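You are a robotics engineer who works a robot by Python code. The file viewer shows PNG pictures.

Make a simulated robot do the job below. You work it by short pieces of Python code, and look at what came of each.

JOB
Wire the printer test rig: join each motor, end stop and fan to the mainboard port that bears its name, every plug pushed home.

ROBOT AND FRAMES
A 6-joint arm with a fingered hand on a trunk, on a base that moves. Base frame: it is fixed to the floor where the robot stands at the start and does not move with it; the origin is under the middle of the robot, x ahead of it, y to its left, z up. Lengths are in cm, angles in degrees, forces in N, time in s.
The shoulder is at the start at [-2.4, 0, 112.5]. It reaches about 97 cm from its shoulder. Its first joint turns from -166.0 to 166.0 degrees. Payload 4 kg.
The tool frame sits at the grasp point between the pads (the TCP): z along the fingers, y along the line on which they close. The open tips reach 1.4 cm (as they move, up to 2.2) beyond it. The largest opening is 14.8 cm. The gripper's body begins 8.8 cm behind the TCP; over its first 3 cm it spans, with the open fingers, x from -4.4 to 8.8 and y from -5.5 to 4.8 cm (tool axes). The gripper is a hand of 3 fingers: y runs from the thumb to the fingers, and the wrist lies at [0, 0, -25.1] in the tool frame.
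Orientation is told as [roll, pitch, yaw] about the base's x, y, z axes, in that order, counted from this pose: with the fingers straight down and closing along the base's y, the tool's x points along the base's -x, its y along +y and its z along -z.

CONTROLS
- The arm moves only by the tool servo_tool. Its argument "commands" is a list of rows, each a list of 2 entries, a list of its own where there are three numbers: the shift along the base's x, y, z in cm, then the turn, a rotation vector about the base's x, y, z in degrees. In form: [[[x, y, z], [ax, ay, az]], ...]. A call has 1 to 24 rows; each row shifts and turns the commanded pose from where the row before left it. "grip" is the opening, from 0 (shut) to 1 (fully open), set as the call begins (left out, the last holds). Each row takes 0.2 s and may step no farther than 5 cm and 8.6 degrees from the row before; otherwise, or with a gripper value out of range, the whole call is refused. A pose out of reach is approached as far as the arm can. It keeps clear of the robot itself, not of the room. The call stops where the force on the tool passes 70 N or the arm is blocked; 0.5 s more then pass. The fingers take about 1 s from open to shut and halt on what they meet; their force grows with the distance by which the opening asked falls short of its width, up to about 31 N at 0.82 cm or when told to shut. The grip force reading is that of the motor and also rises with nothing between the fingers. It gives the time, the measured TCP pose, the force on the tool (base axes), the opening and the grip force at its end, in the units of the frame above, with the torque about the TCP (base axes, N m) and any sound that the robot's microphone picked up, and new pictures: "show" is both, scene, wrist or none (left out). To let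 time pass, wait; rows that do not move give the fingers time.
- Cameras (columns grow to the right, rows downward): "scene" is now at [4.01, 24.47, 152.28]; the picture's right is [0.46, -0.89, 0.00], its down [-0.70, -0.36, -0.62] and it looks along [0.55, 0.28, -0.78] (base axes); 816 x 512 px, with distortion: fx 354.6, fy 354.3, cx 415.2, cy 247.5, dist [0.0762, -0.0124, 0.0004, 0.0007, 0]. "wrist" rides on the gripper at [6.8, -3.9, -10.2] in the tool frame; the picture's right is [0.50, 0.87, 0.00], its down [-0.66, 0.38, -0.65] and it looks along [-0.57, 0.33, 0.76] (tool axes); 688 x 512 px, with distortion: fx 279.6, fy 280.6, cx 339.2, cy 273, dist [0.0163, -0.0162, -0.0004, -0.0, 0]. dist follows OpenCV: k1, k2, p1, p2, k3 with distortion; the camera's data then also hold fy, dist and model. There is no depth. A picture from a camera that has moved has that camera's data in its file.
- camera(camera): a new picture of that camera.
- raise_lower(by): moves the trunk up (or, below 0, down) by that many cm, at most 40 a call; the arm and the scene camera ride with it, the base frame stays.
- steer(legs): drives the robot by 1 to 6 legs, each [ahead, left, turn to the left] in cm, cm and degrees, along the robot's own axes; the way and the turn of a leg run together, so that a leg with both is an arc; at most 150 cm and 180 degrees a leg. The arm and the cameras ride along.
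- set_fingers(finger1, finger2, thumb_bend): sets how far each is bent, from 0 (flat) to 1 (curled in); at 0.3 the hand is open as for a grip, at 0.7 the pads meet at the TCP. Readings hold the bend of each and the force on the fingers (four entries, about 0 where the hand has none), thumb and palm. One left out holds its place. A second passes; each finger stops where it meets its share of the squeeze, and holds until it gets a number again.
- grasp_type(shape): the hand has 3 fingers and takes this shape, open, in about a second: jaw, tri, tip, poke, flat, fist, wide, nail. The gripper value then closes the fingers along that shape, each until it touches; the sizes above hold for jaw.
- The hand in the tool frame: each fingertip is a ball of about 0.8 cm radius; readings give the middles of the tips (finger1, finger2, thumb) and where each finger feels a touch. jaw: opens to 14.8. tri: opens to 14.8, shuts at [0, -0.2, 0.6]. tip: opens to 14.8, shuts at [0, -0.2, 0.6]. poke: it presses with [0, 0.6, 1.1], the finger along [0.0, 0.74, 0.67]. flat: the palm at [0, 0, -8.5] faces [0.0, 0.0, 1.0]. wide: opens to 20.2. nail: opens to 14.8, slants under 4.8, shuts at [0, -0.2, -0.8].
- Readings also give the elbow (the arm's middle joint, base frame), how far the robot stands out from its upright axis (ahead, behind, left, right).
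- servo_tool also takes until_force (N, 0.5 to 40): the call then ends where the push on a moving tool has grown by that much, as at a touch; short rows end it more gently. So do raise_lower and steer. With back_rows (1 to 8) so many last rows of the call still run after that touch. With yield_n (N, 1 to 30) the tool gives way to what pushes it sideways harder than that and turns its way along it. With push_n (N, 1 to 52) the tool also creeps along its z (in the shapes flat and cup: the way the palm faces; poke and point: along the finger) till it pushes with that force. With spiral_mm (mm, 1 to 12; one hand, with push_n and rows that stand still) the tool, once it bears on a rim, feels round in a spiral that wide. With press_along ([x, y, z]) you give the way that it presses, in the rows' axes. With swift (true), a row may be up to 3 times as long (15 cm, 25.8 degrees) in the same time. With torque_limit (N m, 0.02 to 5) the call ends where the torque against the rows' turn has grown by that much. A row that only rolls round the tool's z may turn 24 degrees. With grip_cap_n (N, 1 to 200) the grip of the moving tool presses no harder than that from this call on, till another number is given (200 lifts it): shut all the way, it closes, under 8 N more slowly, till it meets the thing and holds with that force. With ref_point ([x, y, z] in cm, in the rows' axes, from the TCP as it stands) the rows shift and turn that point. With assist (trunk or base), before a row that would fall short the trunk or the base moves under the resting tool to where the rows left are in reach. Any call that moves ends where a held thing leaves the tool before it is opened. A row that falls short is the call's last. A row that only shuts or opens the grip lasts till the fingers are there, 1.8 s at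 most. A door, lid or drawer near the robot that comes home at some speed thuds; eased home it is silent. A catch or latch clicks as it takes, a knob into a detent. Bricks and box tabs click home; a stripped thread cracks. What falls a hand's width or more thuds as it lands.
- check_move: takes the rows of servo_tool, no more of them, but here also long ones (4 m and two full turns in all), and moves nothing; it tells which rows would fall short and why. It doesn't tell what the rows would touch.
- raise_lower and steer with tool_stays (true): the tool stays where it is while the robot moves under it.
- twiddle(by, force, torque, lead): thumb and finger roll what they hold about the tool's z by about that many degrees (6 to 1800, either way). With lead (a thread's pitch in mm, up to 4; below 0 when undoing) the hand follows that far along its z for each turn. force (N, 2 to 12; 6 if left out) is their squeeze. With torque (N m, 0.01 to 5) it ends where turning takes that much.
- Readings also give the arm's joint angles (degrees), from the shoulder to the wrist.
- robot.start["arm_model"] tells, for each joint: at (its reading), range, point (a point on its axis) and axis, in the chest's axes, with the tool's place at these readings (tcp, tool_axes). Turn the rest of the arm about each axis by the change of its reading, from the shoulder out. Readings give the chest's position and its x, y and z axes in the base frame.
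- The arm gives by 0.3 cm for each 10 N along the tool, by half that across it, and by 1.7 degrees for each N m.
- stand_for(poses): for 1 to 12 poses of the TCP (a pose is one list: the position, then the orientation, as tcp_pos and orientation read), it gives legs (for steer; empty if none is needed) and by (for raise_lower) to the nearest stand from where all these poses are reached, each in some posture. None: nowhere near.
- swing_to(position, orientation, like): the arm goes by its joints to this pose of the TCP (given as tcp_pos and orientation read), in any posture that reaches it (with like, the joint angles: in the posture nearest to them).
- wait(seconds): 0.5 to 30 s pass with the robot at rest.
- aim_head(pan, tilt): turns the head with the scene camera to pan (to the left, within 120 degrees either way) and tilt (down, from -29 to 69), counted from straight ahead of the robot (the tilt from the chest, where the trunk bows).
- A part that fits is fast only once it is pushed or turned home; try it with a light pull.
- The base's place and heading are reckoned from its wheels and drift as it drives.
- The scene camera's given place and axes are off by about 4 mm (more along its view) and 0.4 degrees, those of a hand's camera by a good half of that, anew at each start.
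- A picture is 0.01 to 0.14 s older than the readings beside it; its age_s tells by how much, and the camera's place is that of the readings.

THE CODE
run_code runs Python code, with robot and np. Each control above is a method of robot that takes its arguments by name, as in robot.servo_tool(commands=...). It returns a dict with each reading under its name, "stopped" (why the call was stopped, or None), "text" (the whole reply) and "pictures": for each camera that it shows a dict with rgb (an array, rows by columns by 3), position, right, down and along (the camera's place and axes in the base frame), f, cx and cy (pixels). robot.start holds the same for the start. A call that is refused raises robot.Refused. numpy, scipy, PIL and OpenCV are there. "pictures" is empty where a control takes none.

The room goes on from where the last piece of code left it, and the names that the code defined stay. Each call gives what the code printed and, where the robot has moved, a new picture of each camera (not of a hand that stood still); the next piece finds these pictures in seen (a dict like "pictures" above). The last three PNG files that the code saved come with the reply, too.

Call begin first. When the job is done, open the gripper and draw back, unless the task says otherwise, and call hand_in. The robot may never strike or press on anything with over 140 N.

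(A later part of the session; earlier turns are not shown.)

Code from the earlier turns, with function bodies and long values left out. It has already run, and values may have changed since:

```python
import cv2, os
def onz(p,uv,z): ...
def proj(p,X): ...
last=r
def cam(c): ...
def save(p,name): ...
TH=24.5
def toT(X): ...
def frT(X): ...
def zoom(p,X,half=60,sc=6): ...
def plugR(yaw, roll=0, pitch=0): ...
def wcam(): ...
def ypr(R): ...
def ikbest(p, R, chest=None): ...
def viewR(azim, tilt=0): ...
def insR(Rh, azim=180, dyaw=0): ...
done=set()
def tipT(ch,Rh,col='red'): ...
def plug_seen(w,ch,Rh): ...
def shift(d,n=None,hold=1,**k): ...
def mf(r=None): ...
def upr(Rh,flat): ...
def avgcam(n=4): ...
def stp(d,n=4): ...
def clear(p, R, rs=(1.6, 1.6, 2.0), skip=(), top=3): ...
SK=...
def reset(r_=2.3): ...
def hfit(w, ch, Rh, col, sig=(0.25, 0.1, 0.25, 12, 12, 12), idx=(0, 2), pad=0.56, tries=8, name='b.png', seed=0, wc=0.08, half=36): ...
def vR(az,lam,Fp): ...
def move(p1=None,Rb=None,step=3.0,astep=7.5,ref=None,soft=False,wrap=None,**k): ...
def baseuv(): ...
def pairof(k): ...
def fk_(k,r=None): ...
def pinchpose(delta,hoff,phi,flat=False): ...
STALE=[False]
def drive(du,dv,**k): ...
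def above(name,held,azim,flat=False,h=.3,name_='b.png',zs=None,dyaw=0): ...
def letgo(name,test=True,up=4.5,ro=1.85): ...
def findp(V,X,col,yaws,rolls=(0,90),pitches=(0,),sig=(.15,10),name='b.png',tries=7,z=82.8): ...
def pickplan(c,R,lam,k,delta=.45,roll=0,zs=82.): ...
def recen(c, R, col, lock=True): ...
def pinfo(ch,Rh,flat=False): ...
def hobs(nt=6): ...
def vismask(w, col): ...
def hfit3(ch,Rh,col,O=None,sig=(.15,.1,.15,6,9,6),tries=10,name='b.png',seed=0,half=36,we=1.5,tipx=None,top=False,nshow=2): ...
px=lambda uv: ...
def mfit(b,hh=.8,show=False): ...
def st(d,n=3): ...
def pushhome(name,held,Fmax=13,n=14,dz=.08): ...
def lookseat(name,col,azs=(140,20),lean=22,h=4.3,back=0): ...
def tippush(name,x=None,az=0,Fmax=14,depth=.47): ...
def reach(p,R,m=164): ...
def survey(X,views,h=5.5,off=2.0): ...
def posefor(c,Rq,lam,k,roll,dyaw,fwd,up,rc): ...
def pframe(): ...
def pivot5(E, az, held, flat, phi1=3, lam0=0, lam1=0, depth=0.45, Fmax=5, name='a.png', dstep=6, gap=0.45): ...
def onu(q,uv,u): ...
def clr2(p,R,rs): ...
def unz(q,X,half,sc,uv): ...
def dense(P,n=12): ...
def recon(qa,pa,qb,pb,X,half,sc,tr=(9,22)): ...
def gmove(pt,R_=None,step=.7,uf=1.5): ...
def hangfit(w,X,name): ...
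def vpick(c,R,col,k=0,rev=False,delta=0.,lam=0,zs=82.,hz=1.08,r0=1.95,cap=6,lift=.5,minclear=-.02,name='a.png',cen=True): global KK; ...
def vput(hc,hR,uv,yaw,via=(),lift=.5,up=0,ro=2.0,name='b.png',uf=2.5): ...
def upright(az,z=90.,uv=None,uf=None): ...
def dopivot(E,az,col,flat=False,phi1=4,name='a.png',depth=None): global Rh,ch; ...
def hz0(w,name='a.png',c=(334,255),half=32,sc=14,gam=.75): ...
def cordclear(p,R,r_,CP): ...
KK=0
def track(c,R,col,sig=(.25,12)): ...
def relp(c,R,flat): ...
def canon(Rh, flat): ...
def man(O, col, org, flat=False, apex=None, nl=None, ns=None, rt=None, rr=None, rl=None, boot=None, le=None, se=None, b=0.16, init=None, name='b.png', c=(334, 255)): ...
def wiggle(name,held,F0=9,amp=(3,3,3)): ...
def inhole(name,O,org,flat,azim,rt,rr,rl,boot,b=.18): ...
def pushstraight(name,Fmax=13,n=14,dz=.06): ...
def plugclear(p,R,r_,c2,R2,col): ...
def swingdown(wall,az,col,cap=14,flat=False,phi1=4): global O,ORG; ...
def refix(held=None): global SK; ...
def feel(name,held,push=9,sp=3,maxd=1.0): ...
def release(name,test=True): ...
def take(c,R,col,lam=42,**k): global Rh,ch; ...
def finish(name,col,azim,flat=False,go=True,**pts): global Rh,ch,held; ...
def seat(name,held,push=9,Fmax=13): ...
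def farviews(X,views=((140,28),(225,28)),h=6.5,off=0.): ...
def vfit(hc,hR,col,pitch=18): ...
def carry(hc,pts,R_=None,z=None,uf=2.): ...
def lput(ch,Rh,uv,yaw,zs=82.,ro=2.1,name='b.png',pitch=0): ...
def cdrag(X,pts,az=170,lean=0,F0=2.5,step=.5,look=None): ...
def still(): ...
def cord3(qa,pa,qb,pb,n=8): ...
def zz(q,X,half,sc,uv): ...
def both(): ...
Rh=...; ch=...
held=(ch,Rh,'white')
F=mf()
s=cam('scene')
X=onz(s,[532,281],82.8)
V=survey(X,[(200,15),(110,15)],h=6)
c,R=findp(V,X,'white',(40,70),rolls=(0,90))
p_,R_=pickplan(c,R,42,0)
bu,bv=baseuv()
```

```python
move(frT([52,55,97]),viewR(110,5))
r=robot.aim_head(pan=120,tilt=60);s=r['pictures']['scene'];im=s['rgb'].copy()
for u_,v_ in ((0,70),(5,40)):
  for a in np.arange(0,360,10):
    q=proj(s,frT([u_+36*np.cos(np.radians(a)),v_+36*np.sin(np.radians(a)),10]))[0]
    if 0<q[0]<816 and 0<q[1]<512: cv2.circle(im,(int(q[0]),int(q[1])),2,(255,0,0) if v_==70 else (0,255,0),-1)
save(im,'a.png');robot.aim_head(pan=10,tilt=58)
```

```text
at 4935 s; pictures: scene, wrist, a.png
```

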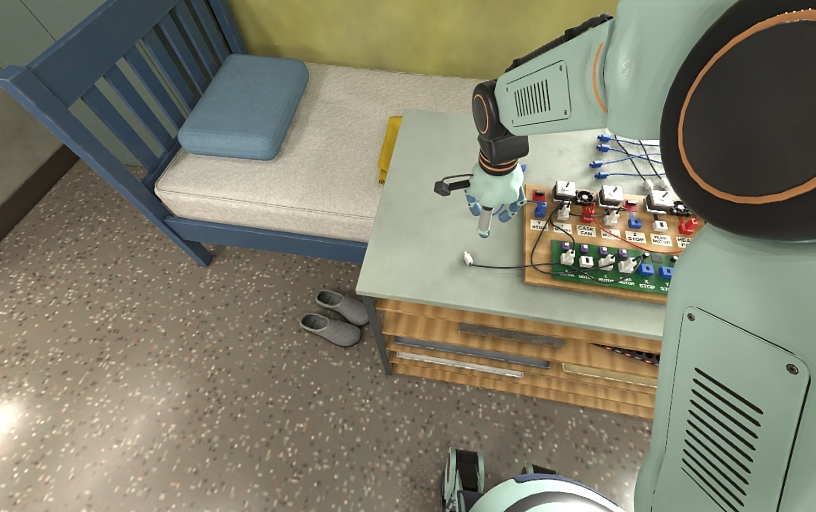

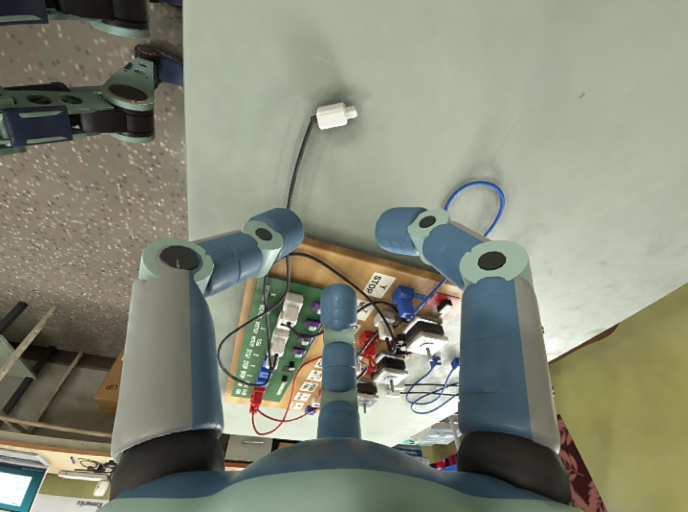

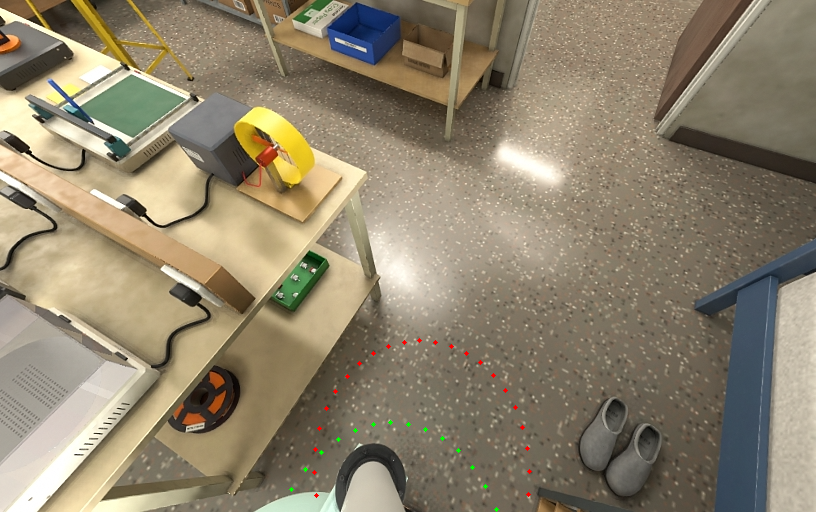

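```python
print([toT(onz(s,q,3)).round().tolist() for q in ([378,300],[232,490])])
bu,bv=baseuv();drive(3-bu,72-bv,tool_stays=True);X=c.copy()
V=survey(X,[(200,15),(110,15)],h=6)
c,R=findp(V,X,'white',(30,),rolls=(0,));print(toT(c).round(2),ypr(R).round())
p_,R_=pickplan(c,R,42,0);print(ikbest(p_,R_),clear(p_,R_,(2.15,)*3))
assert abs(ypr(R)[1])<12 and abs(ypr(R)[2])<12
R=plugR(TH+ypr(R)[0]);take(c,R,'white')
```

```text
[[-44.0, 109.0, 3.0], [-50.0, 29.0, 3.0]]
base [ 3.21 71.88] 24.3 None
efit [(-127, [51.01, 56.66, 82.71], [30.0, 1.0, 2.0]), (-126, [51.0, 56.68, 82.75], [30.0, 1.0, 2.0]), (-125, [50.99, 56.68, 82.76], [31.0, 2.0, 2.0])]
[51.01 56.66 82.71] [30.  1.  2.]
(array([ 33.,  41.,   0., 118., 100.,  41., -97.]), True) [(-0.11, 'table', 'f20'), (4.76, 'board', 'f27'), (10.43, 'pcb', 'f29')]
clear [(0.28, 'table', 'f20'), (4.85, 'board', 'f27'), (10.46, 'pcb', 'f27')]
recen [0.14 0.03] -1.3 -46.6
height 1.01 tips [[1.66, 0.06, 0.56], [-0.99, 1.43, 0.57], [-0.83, -1.53, 0.62]] touch [] ff [0.1, 0.0, 0.0] gf 0.1 F [ 0.2 -0.3 -0.3]
tips [[0.9, -0.01, 0.58], [-0.54, 1.17, 0.47], [-0.62, -1.11, 0.43]] touch [[0.68, -0.01, 1.35], [-0.66, 0.64, 0.54], [-0.59, -0.49, 0.42]] ff [5.2, 5.7, 5.9] gf 7.4 F [0.1 0.1 0.5]
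tips [[0.81, -0.04, 0.57], [-0.54, 1.17, 0.47], [-0.56, -1.04, 0.54]] touch [[0.58, 0.2, 1.3], [-0.59, 0.69, 0.55], [-0.64, -0.44, 0.53]] ff [5.6, 6.4, 6.3] gf 7.2 F [-0.2  0.1  0.2]
-4.1 {'c': [-0.36, 0.08, 1.02], 'phi': 48.5, 'yaw': -2.9, 'roll': -9.7}
-3.5 {'c': [-0.43, 0.13, 1.17], 'phi': 50.5, 'yaw': -2.1, 'roll': -9.7}
-2.9 {'c': [-0.43, 0.11, 1.02], 'phi': 50.9, 'yaw': -4.8, 'roll': -12.4}
pinch in plug [[-0.56, -1.1, 0.11], [-0.42, 1.08, 0.42]]
[ 0.49  0.27 48.58]
at 4965 s; pictures: scene, wrist, a.png, b.png
```

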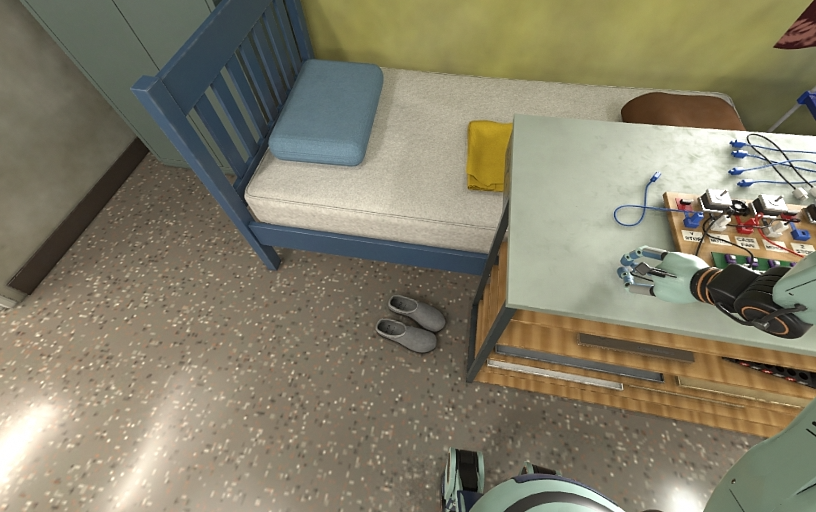

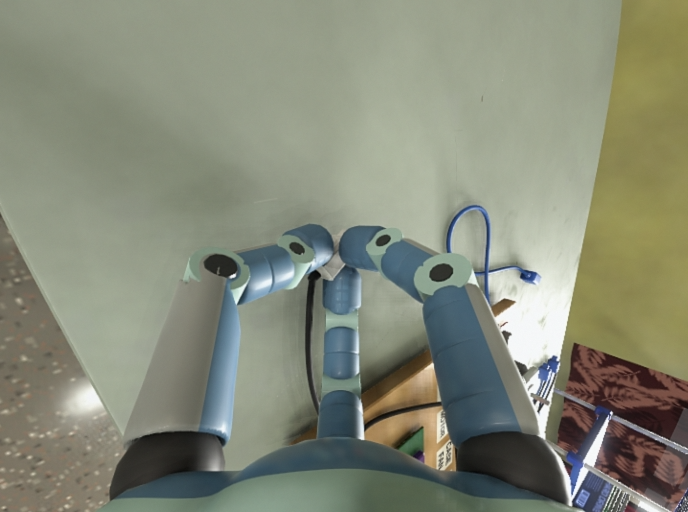

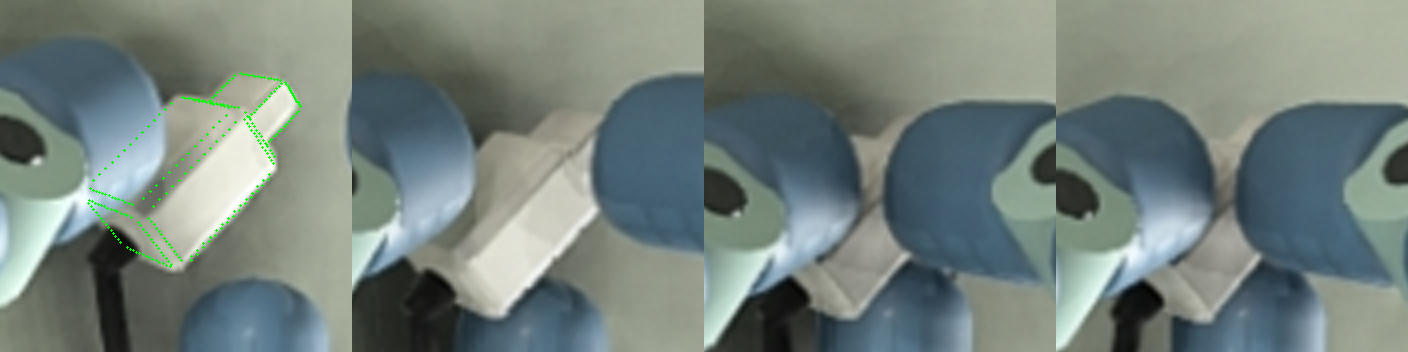

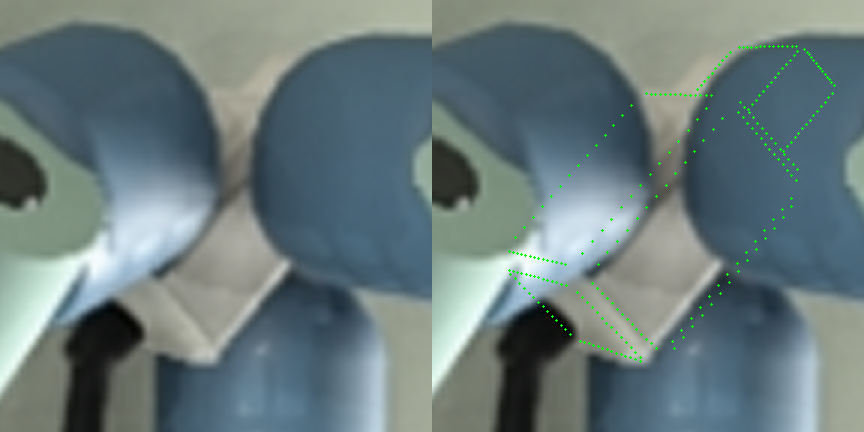

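```python
c_,R_=pinchpose(.5,.3,14)
for nm,col in (('dFM','white'),('dYM','white'),('dZS','blue'),('dXS','blue')):
  for az_ in (0,180):
    Ri=insR(upr(R_,False),az_);pf=frT(SK[nm]-[0,0,.8])-Ri@tipT(c_,R_,col);print(nm,az_,clear(pf,Ri,(.55,1.2,1.3),skip=(nm,),top=2),clear(pf,Ri,(1.8,1.8,1.8),skip=(nm,),top=2))
upright(210,93,(53,54),uf=2.);still()
drive(4,-40,tool_stays=True);still();print(baseuv())
upright(220,100,(57,40),uf=2.);still();robot.aim_head(pan=10,tilt=60)
```

```text
dFM 0 [(-0.59, 'dFMmotor', 'f13'), (-0.54, 'dFMshaft', 'f16')] [(-1.25, 'dFMmotor', 'f13'), (-1.22, 'dFMshaft', 'f16')]
dFM 180 [(1.25, 'dHFplug', 'th3'), (1.6, 'board', 'f10')] [(0.94, 'dHFplug', 'th3'), (1.3, 'board', 'f10')]
dYM 0 [(-0.59, 'dYMmotor', 'f13'), (-0.54, 'dYMshaft', 'f16')] [(-1.25, 'dYMmotor', 'f13'), (-1.22, 'dYMshaft', 'f16')]
dYM 180 [(1.32, 'dHFplug', 'f23'), (1.6, 'board', 'f10')] [(0.9, 'dHFplug', 'f23'), (1.3, 'board', 'f10')]
dZS 0 [(1.08, 'dZSstop', 'f13'), (1.25, 'dXMplug', 'th3')] [(0.45, 'dZSstop', 'f12'), (0.94, 'dXMplug', 'th3')]
dZS 180 [(1.32, 'dXMplug', 'f23'), (1.6, 'board', 'f10')] [(0.9, 'dXMplug', 'f23'), (1.3, 'board', 'f10')]
dXS 0 [(1.08, 'dXSstop', 'f13'), (1.6, 'board', 'f10')] [(0.45, 'dXSstop', 'f12'), (1.3, 'board', 'f10')]
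dXS 180 [(1.6, 'board', 'f10'), (2.42, 'dYM', 'f22')] [(1.3, 'board', 'f10'), (2.08, 'dYM', 'f21')]
[53.5 54.4 93.5] [-0.1 -0.2 -0. ] [2.5, 6.7, 0.1, 0.0, 6.8, 0.1] [19. 34.  0. 90.  5. 50.  8.]
base [ 7.29 33.36] 24.9 None
[53.4 56.  93.4] [-0.1 -0.1 -0.3] [1.0, 5.4, 0.0, 0.0, 5.6, 0.0] [-25.  31.   0.  96.  -2.  46.  57.]
[ 7.3  33.36]
[ 57.3  40.6 100.5] [-0.1  0.2  0.2] [1.0, 5.5, 0.1, 0.1, 5.5, 0.1] [-7. 24.  0. 94.  0. 56. 27.]
at 4989 s; pictures: scene, wrist
```

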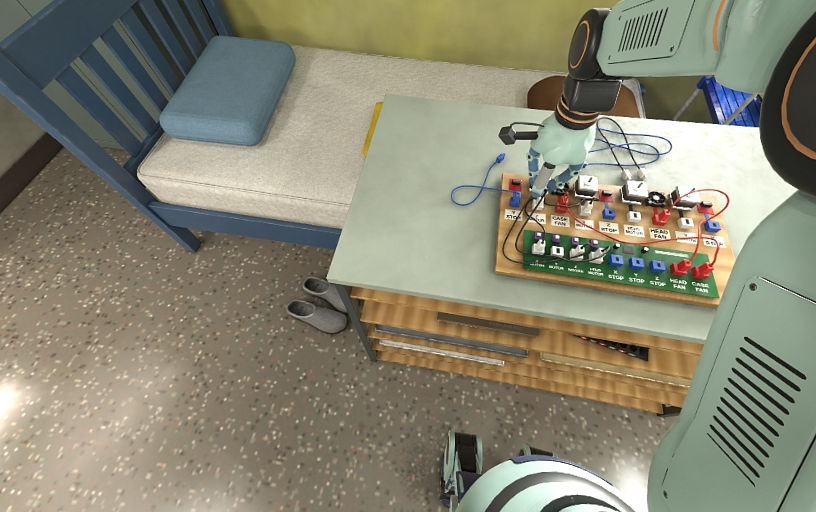

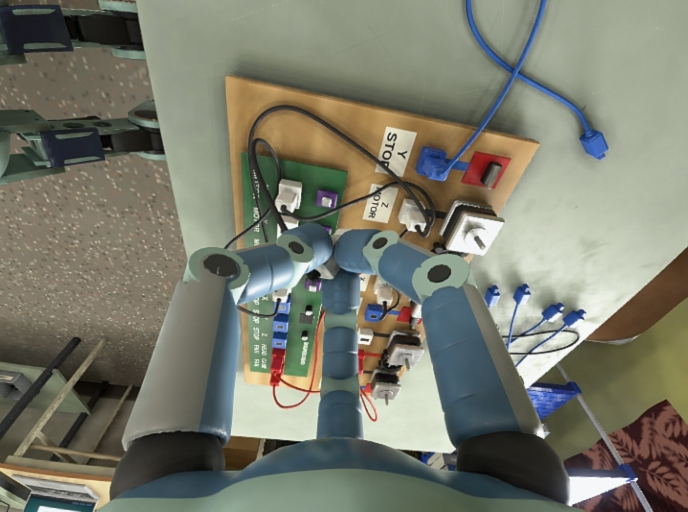

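```python
g=[]
def sg(): g.append(zoom(cam('scene'),frT([56,22,85]),130,3)[0][150:600])
upright(245,100,(61,29),uf=2.);still();sg()
upright(270,94,(64,18),uf=2.);still();sg();fk_(0)
save(np.hstack(g),'a.png');held=(ch,Rh,'white');w=refix(held);print(STALE,SK['dZS'].round(2))
```

```text
[ 61.4  29.4 100.6] [-0.2 -0.4 -0.6] [1.7, 4.1, 0.1, 0.1, 4.3, 0.0] [  4.  29.   0.  84.   1.  60. -10.]
[64.  18.7 94.5] [-0.1  0.3 -0.2] [1.5, 4.0, 0.0, 0.0, 4.3, 0.0] [ 14.  40.   0.  75.   2.  58. -41.]
tips [[0.53, 0.08, 0.31], [-0.54, 1.27, 0.51], [-0.7, -1.12, 0.54]] touch [[0.13, 0.12, 0.93], [-0.53, 0.65, 0.53], [-0.6, -0.61, 0.41]] ff [1.5, 4.0, 4.3] gf 5.2 F [-0.1  0.3 -0.2]
[False] [65.44 20.86 85.11]
at 5001 s; pictures: scene, wrist, a.png
```

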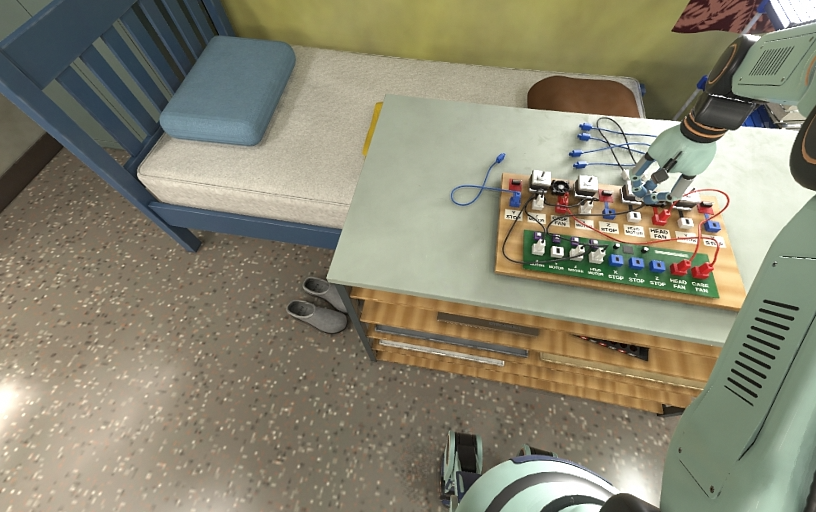

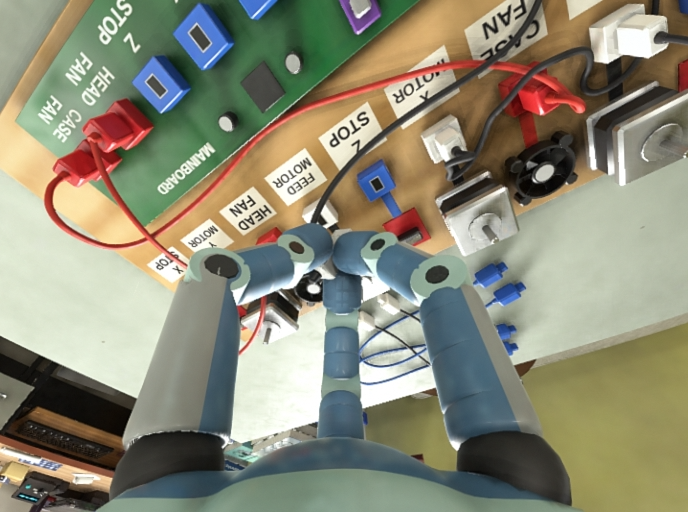

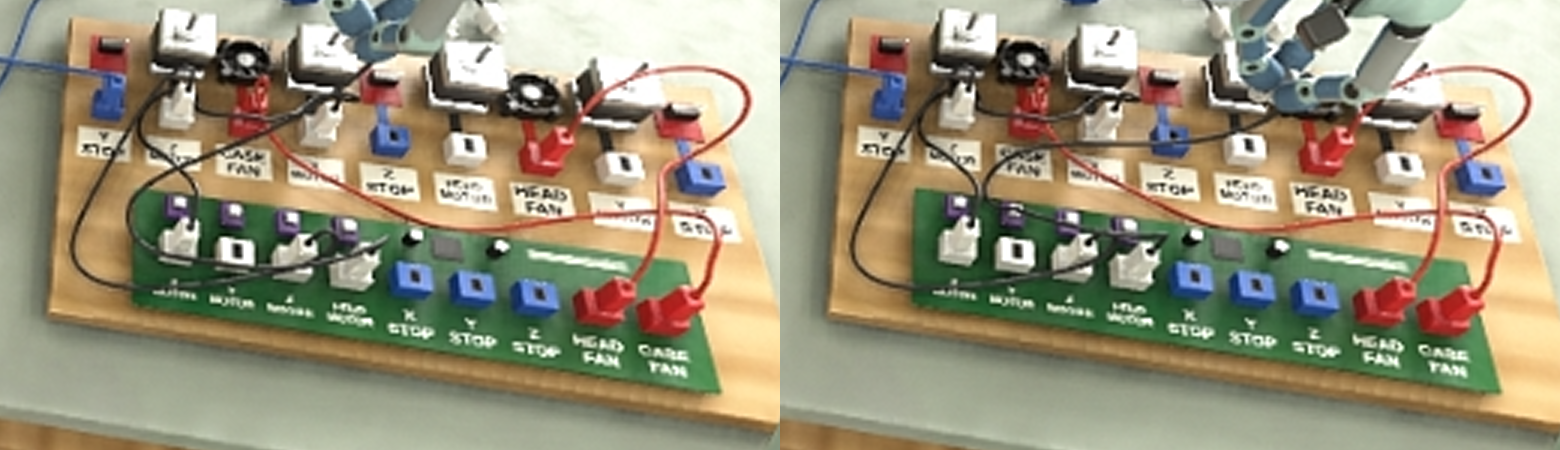

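```python
ch,Rh=hfit(avgcam(),*pinchpose(.5,.27,32),'white',sig=(.12,.12,.12,9,5,6),idx=pairof(KK),pad=.6);print(np.round(pinfo(ch,Rh),2));import shutil;shutil.copy('b.png','d.png')
```

```text
-11.3 {'c': [-0.67, 0.09, 1.21], 'phi': 34.8, 'yaw': -1.3, 'roll': -9.4}
-11.0 {'c': [-0.62, 0.06, 1.14], 'phi': 33.8, 'yaw': -0.5, 'roll': -6.0}
-10.8 {'c': [-0.59, 0.15, 1.09], 'phi': 37.2, 'yaw': 4.0, 'roll': -8.1}
pinch in plug [[-0.53, -1.23, 0.31], [-0.55, 1.15, 0.55]]
[ 0.54  0.43 34.77]
at 5001 s; pictures: b.png, d.png
```

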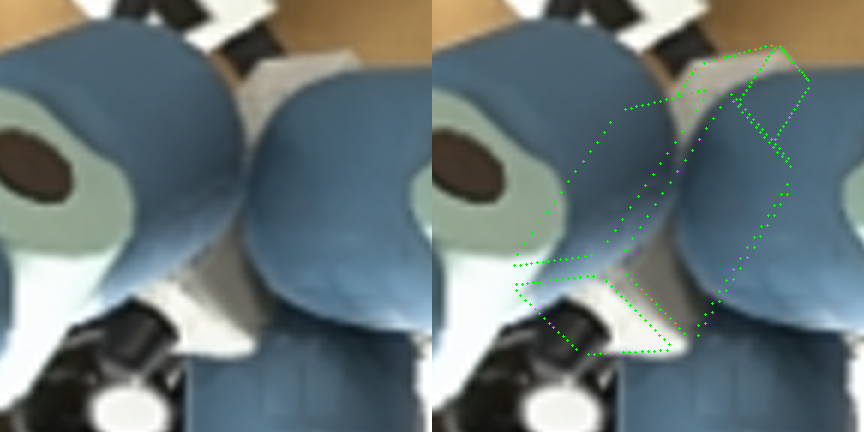

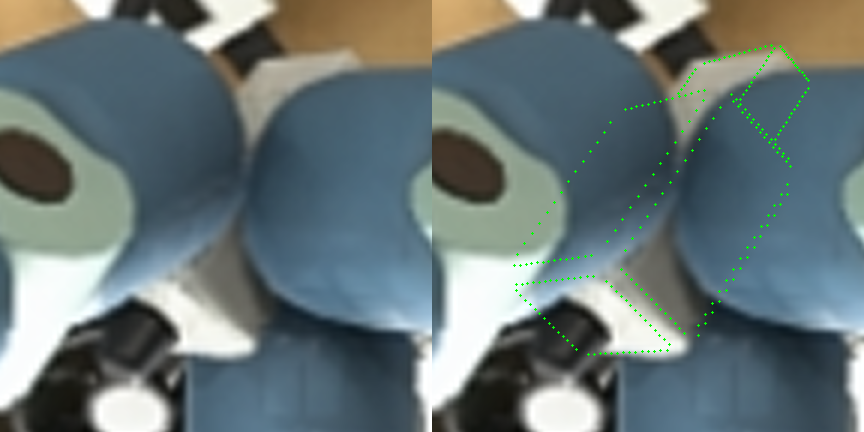

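```python
Pc,Fp=pframe();Rw=vR(270,0,Fp)
cls=[clear(frT(SK['dZS']+[0,-.965-a,b])-Rw@Pc,Rw,(.6,1.3,1.3),skip=('dZS',),top=3) for a,b in ((2.1,1.5),(.6,2.1))];print(cls)
if min(x[0][0] for x in cls)>.15: swingdown('dZS',270,'white')
```

```text
[[(0.7, 'dFMmotor', 'f23'), (0.82, 'dFM', 'f20'), (1.48, 'dFMshaft', 'f26')], [(1.06, 'dFMmotor', 'f23'), (2.21, 'dFMshaft', 'f26'), (2.31, 'dFM', 'f20')]]
delta,hoff,phi 0.54 0.43 35
wall at 1.39 nominal 1.48 height 1.43 1.61
[(0.7, 0.1, 4.1, 0.7), (0.6, -0.1, 4.1, 0.7), (1.0, 0.1, 4.2, 0.7), (0.7, 0.1, 4.2, 0.5), (1.0, 0.0, 4.2, 0.6)]
tips [[0.35, -0.1, 0.3], [-0.55, 1.32, 0.43], [-0.7, -1.12, 0.54]] touch [[-0.26, 0.01, 0.37], [-0.53, 0.71, 0.47], [-0.47, -0.52, 0.49]] ff [0.8, 4.2, 4.1] gf 4.7 F [ 0.2 -0.4 -0.8]
-13.1 {'c': [-1.0, 0.12, 1.02], 'phi': 9.4, 'yaw': -2.1, 'roll': -11.6}
-12.3 {'c': [-1.11, 0.2, 1.07], 'phi': -0.1, 'yaw': 1.9, 'roll': -5.0}
-11.8 {'c': [-1.03, 0.17, 1.13], 'phi': 9.1, 'yaw': -4.0, 'roll': -11.4}
pinch in plug [[-0.55, -1.26, 0.29], [-0.38, 1.16, 0.62]]
tips [[0.14, 0.0, 0.11], [-0.33, 1.29, 0.46], [-0.56, -0.95, 0.52]] touch [[-0.43, 0.08, 0.39], [-0.49, 0.72, 0.5], [-0.52, -0.4, 0.57]] ff [7.4, 11.3, 12.0] gf 13.7 F [-0.1 -0.1 -0.1]
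[[-0.37, 0.11, 0.39], [-0.4, 0.69, 0.49], [-0.48, -0.42, 0.51]] [[0.14, 0.0, 0.11], [-0.33, 1.29, 0.46], [-0.56, -0.95, 0.52]] [ 7.9 11.6 12.6]
at 5024 s; pictures: scene, wrist, c.png, b.png, a.png
```

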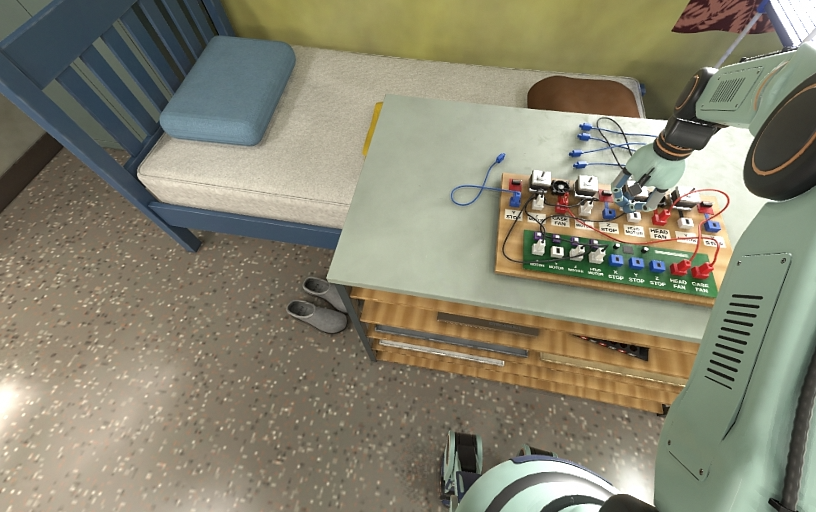

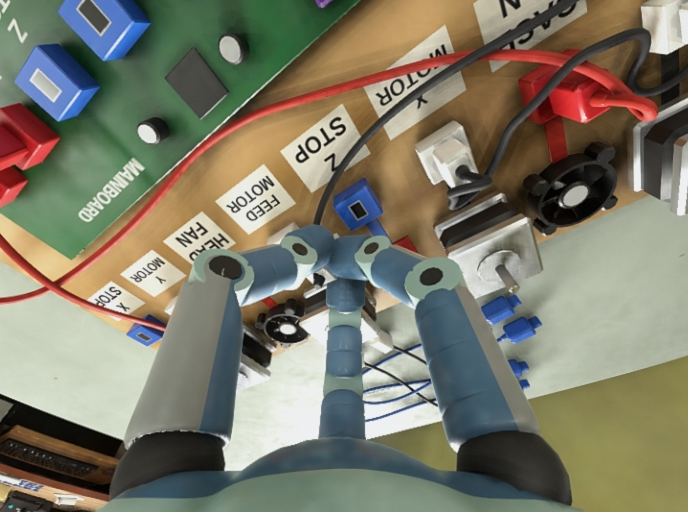

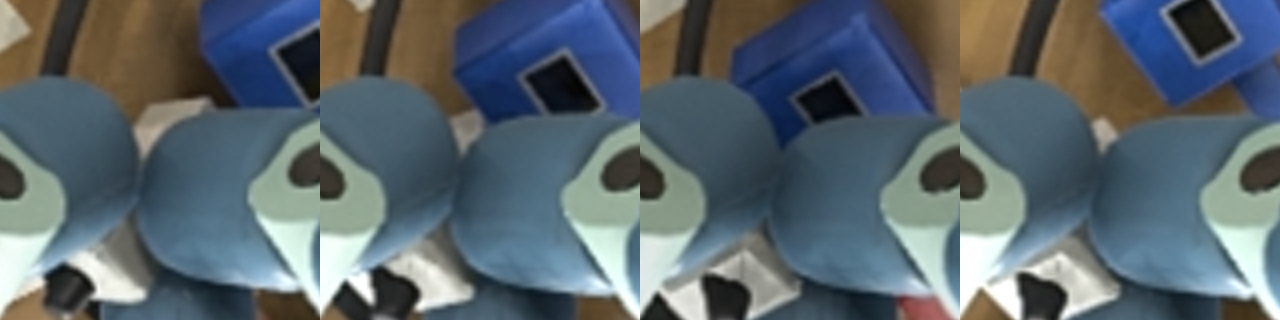

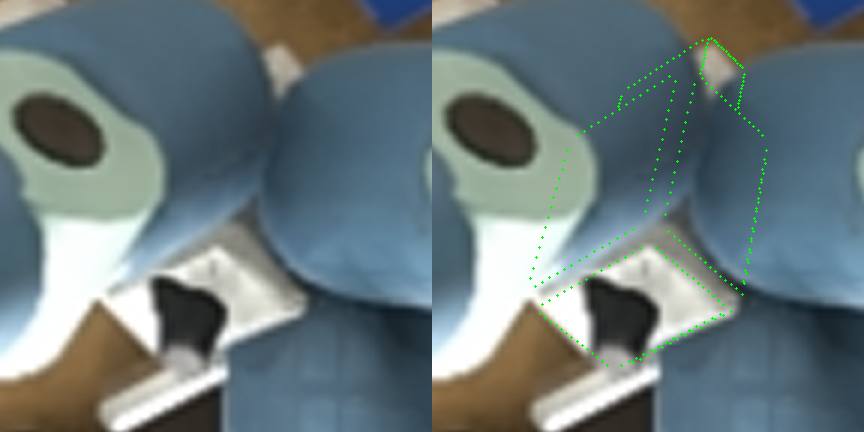

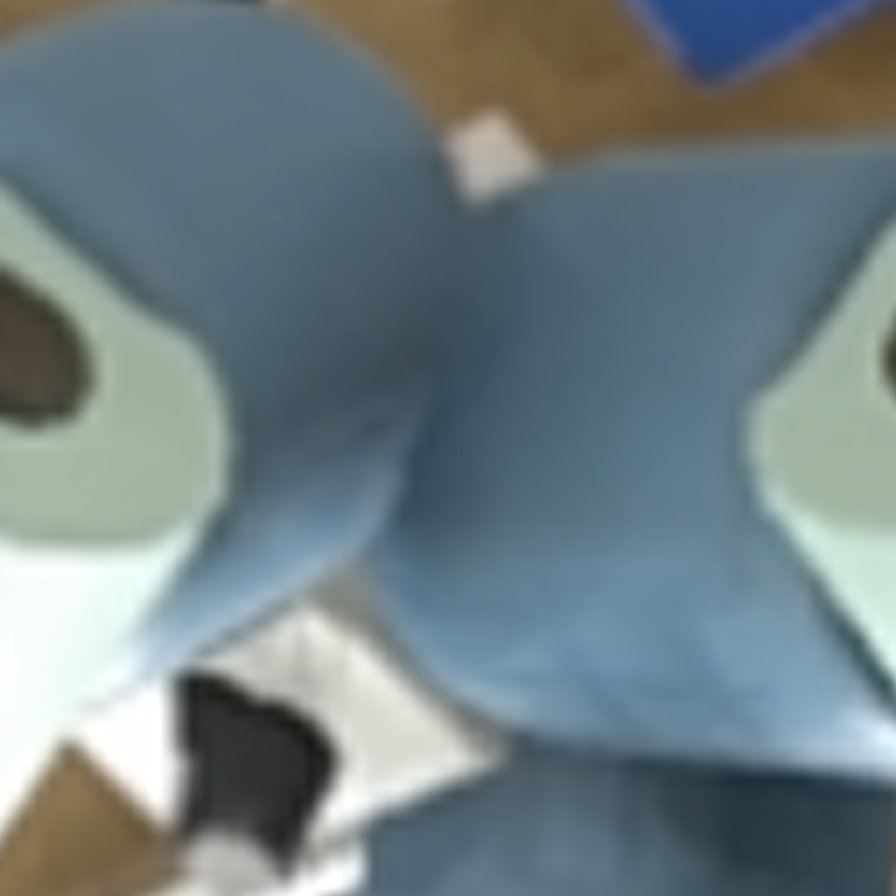

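```python
finish('dFM','white',180,go=False,apex=(497,108),nl=(450,131),ns=(540,165),rt=(305,635),rr=(455,757),boot=(262,762),le=(345,826),se=(135,790))
```

```text
6.1 {'c': [-1.03, 0.25, 1.1], 'phi': 14.2, 'yaw': -2.3, 'roll': -10.8} tip [-0.57  0.18  2.89] T [[-0.52, 0.01, 0.83], [-0.45, -0.55, 0.67], [-0.41, 0.55, 0.8]] sd [0.03 0.03 0.05 0.81 0.82 2.43] [-0.6, 0.1, -0.0, -0.8, 1.4, 1.0, -0.0, -0.6, 0.3, 0.9, -0.8, -1.4, -1.2, -1.1, 0.3, -1.0, -0.4, 0.4, -0.0, 0.3, -0.4]
[(0.92, 'dHFplug', 'th3'), (1.5, 'board', 'f10'), (2.13, 'dHF', 'th1')] [(0.55, 'dHFplug', 'th3'), (1.19, 'board', 'f10'), (1.81, 'dHF', 'th1')]
tip-hole [0.12 0.   0.22] tilt [-0.   0.1] twist -0.3 F [ 0.  -0.3  0.2]
at 5034 s; pictures: scene, wrist, c.png, b.png
```

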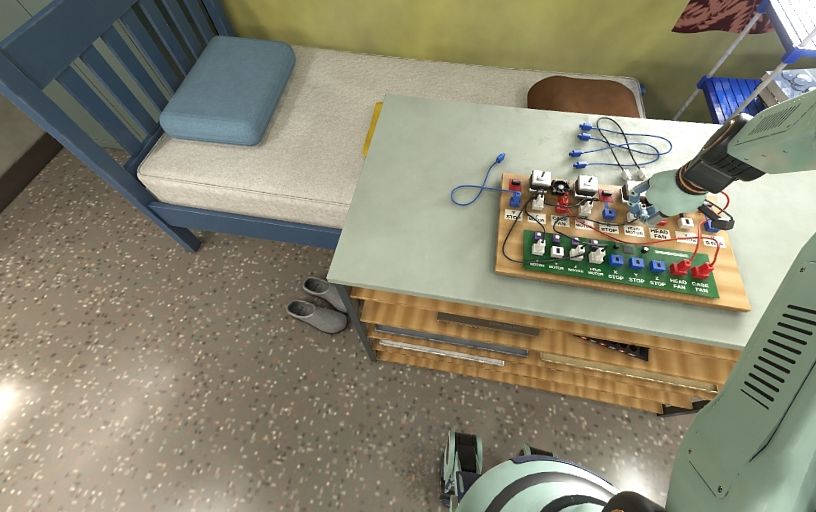

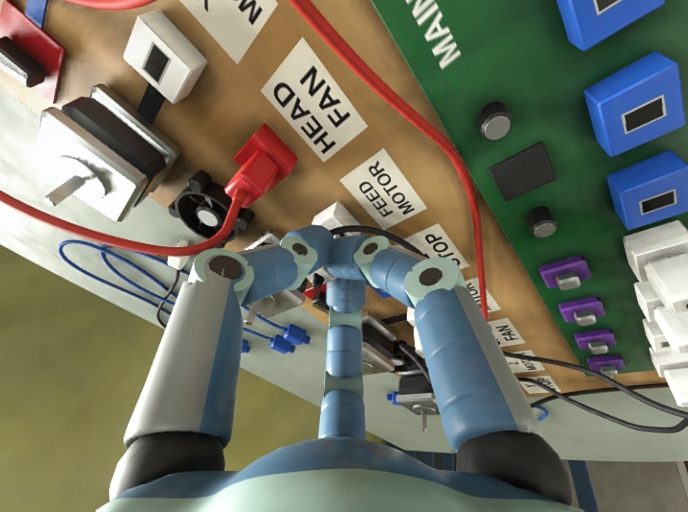

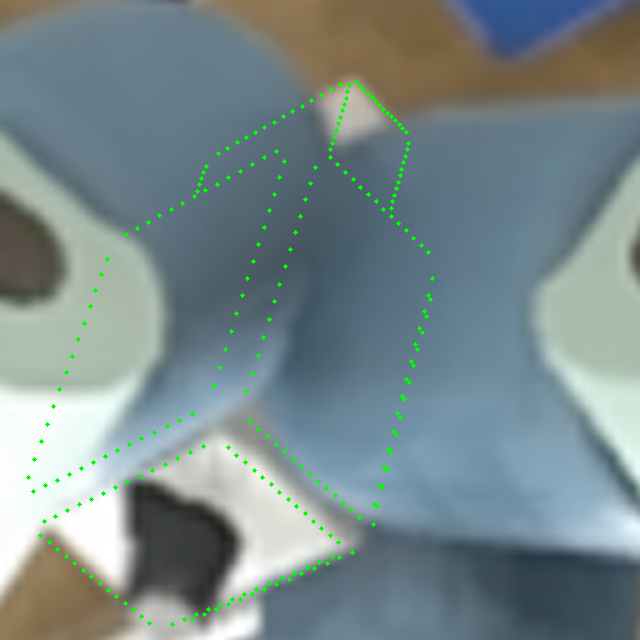

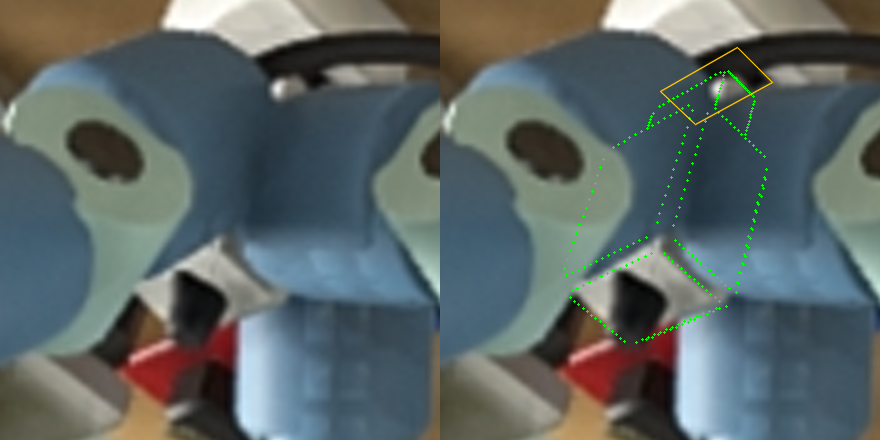

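```python
s=cam('scene');w=avgcam(3);X=frT(SK['dFM']+[0,0,1.])
save(np.hstack([zoom(s,X,30,12)[0],zoom(w,X,60,6)[0]]),'a.png')
```

```text
at 5034 s; pictures: a.png
```

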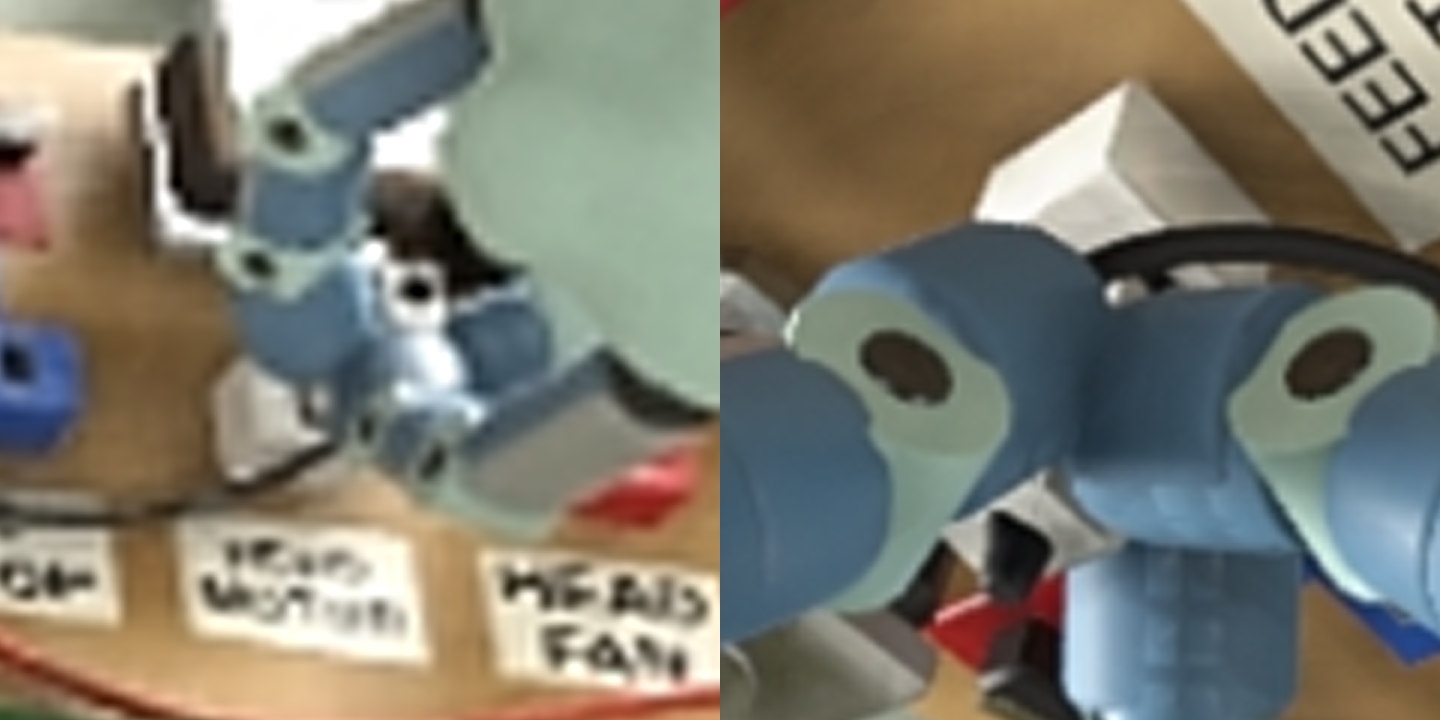

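```python
pa=[zz(w,X,60,6,(a-720,b)) for a,b in ((1100,265),(1150,245),(1240,238),(1340,252),(1430,285))];pb=[zz(s,X,30,12,q) for q in ((400,390),(335,440),(290,465),(230,490),(150,510),(60,515),(0,508))]
off=proj(s,frT(SK['dZS']))[0]-np.array(zz(s,X,30,12,(15,358)));print('scene offset',off);pb=[np.array(q)+off for q in pb]
C3=cord3(w,pa,s,pb);print((C3-np.r_[SK['dFM'],0])[::3].round(2))
```

```text
scene offset [1.68 0.63]
[[-0.59 -0.59  0.58  0.01]
 [-0.69 -0.49  0.47  0.03]
 [-0.76 -0.35  0.22  0.06]
 [-0.9  -0.23  0.15  0.  ]
 [-1.1  -0.03  0.05  0.03]
 [-1.24  0.24 -0.19  0.  ]
 [-1.44  0.5  -0.28  0.01]
 [-1.61  0.82 -0.43  0.01]
 [-1.78  1.15 -0.57  0.01]
 [-1.97  1.43 -0.56  0.  ]
 [-2.11  1.76 -0.61  0.01]]
at 5034 s; pictures: none, as the robot has not moved
```

```python
g=[]
def two(): 
    w=wcam();X=plug_seen(w,ch,Rh)[0];g.append(np.vstack([zoom(w,X,110,2)[0],zoom(cam('scene'),X,55,4)[0]]))
shift([0,0,6],n=8,hold=3,until_force=2.);two()
shift(frT([0,-4,5]),n=8,hold=3,until_force=2.);two()
shift(frT([-6,0,0]),n=8,hold=3,until_force=2.);two()
save(np.hstack(g),'a.png');still()
```

```text
[58.3 11.6 98.9] [ 0.3 -0.  -0. ] [8.1, 11.4, 0.0, 0.1, 12.3, 0.1] [  26.   25.    0.   98.   15.   38. -144.]
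at 5044 s; pictures: scene, wrist, a.png
```

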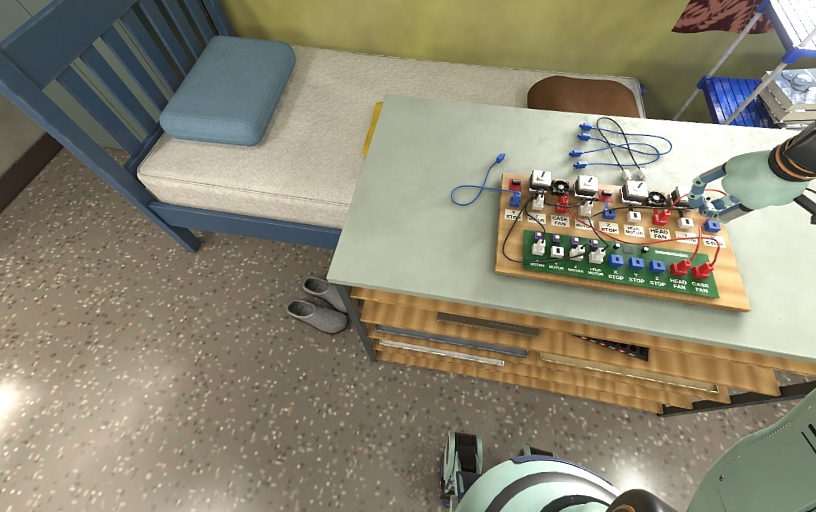

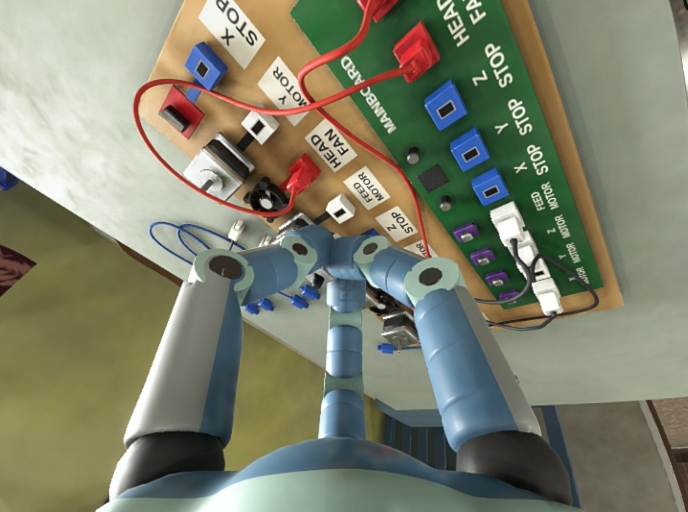

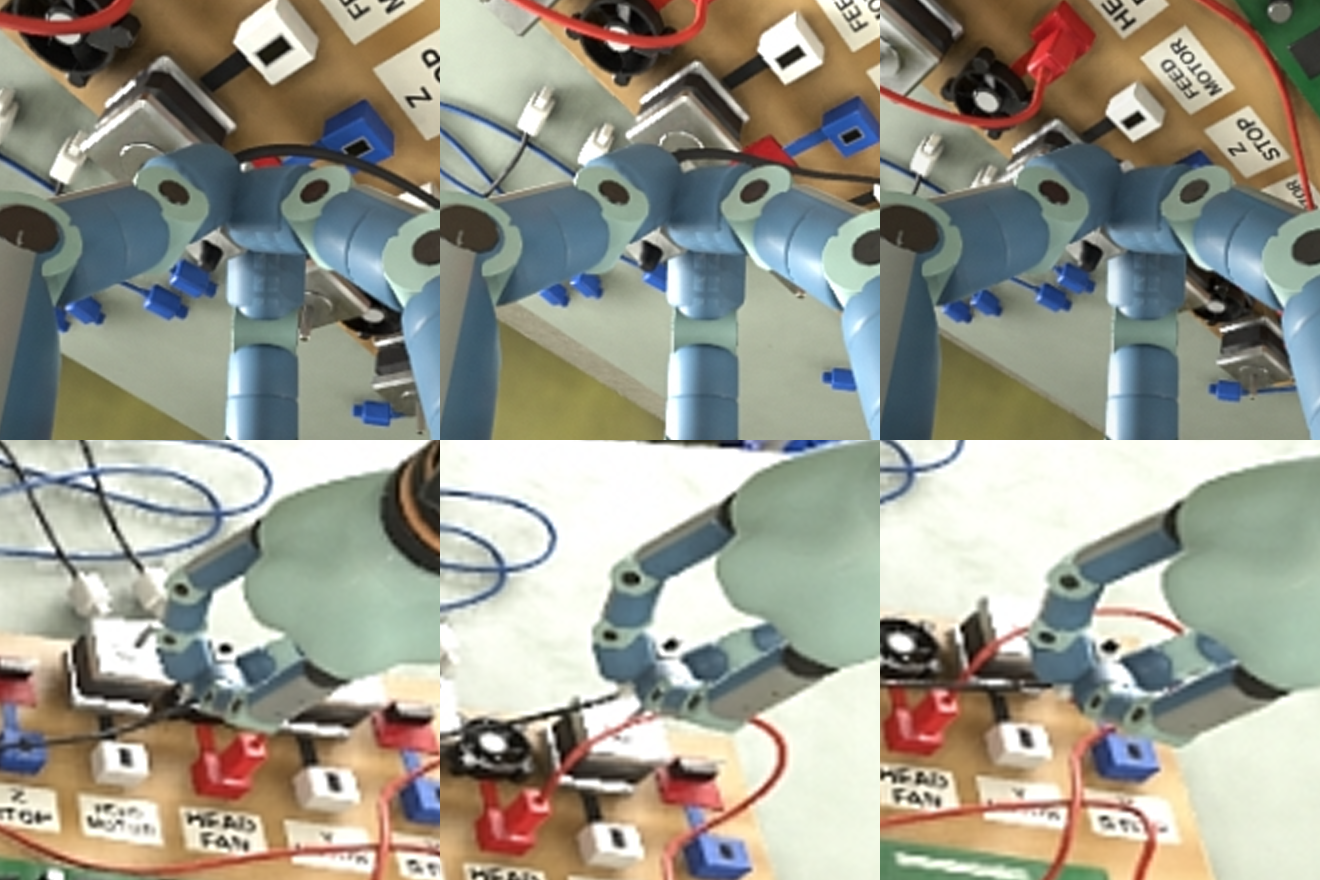

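```python
g=[]
def two(): 
    w=avgcam(2);X=plug_seen(w,ch,Rh)[0];g.append(np.vstack([zoom(w,X,55,5)[0],zoom(cam('scene'),X,55,5)[0]]))
two();shift(frT([-5,3,3]),n=8,hold=3,until_force=2.);two()
save(np.hstack(g),'a.png');still()
```

```text
[ 53.4  14.5 101.8] [-0.  -0.2 -0.1] [8.0, 11.4, 0.0, 0.0, 12.3, 0.0] [  25.   15.    0.  109.   15.   37. -144.]
at 5048 s; pictures: scene, wrist, a.png
```

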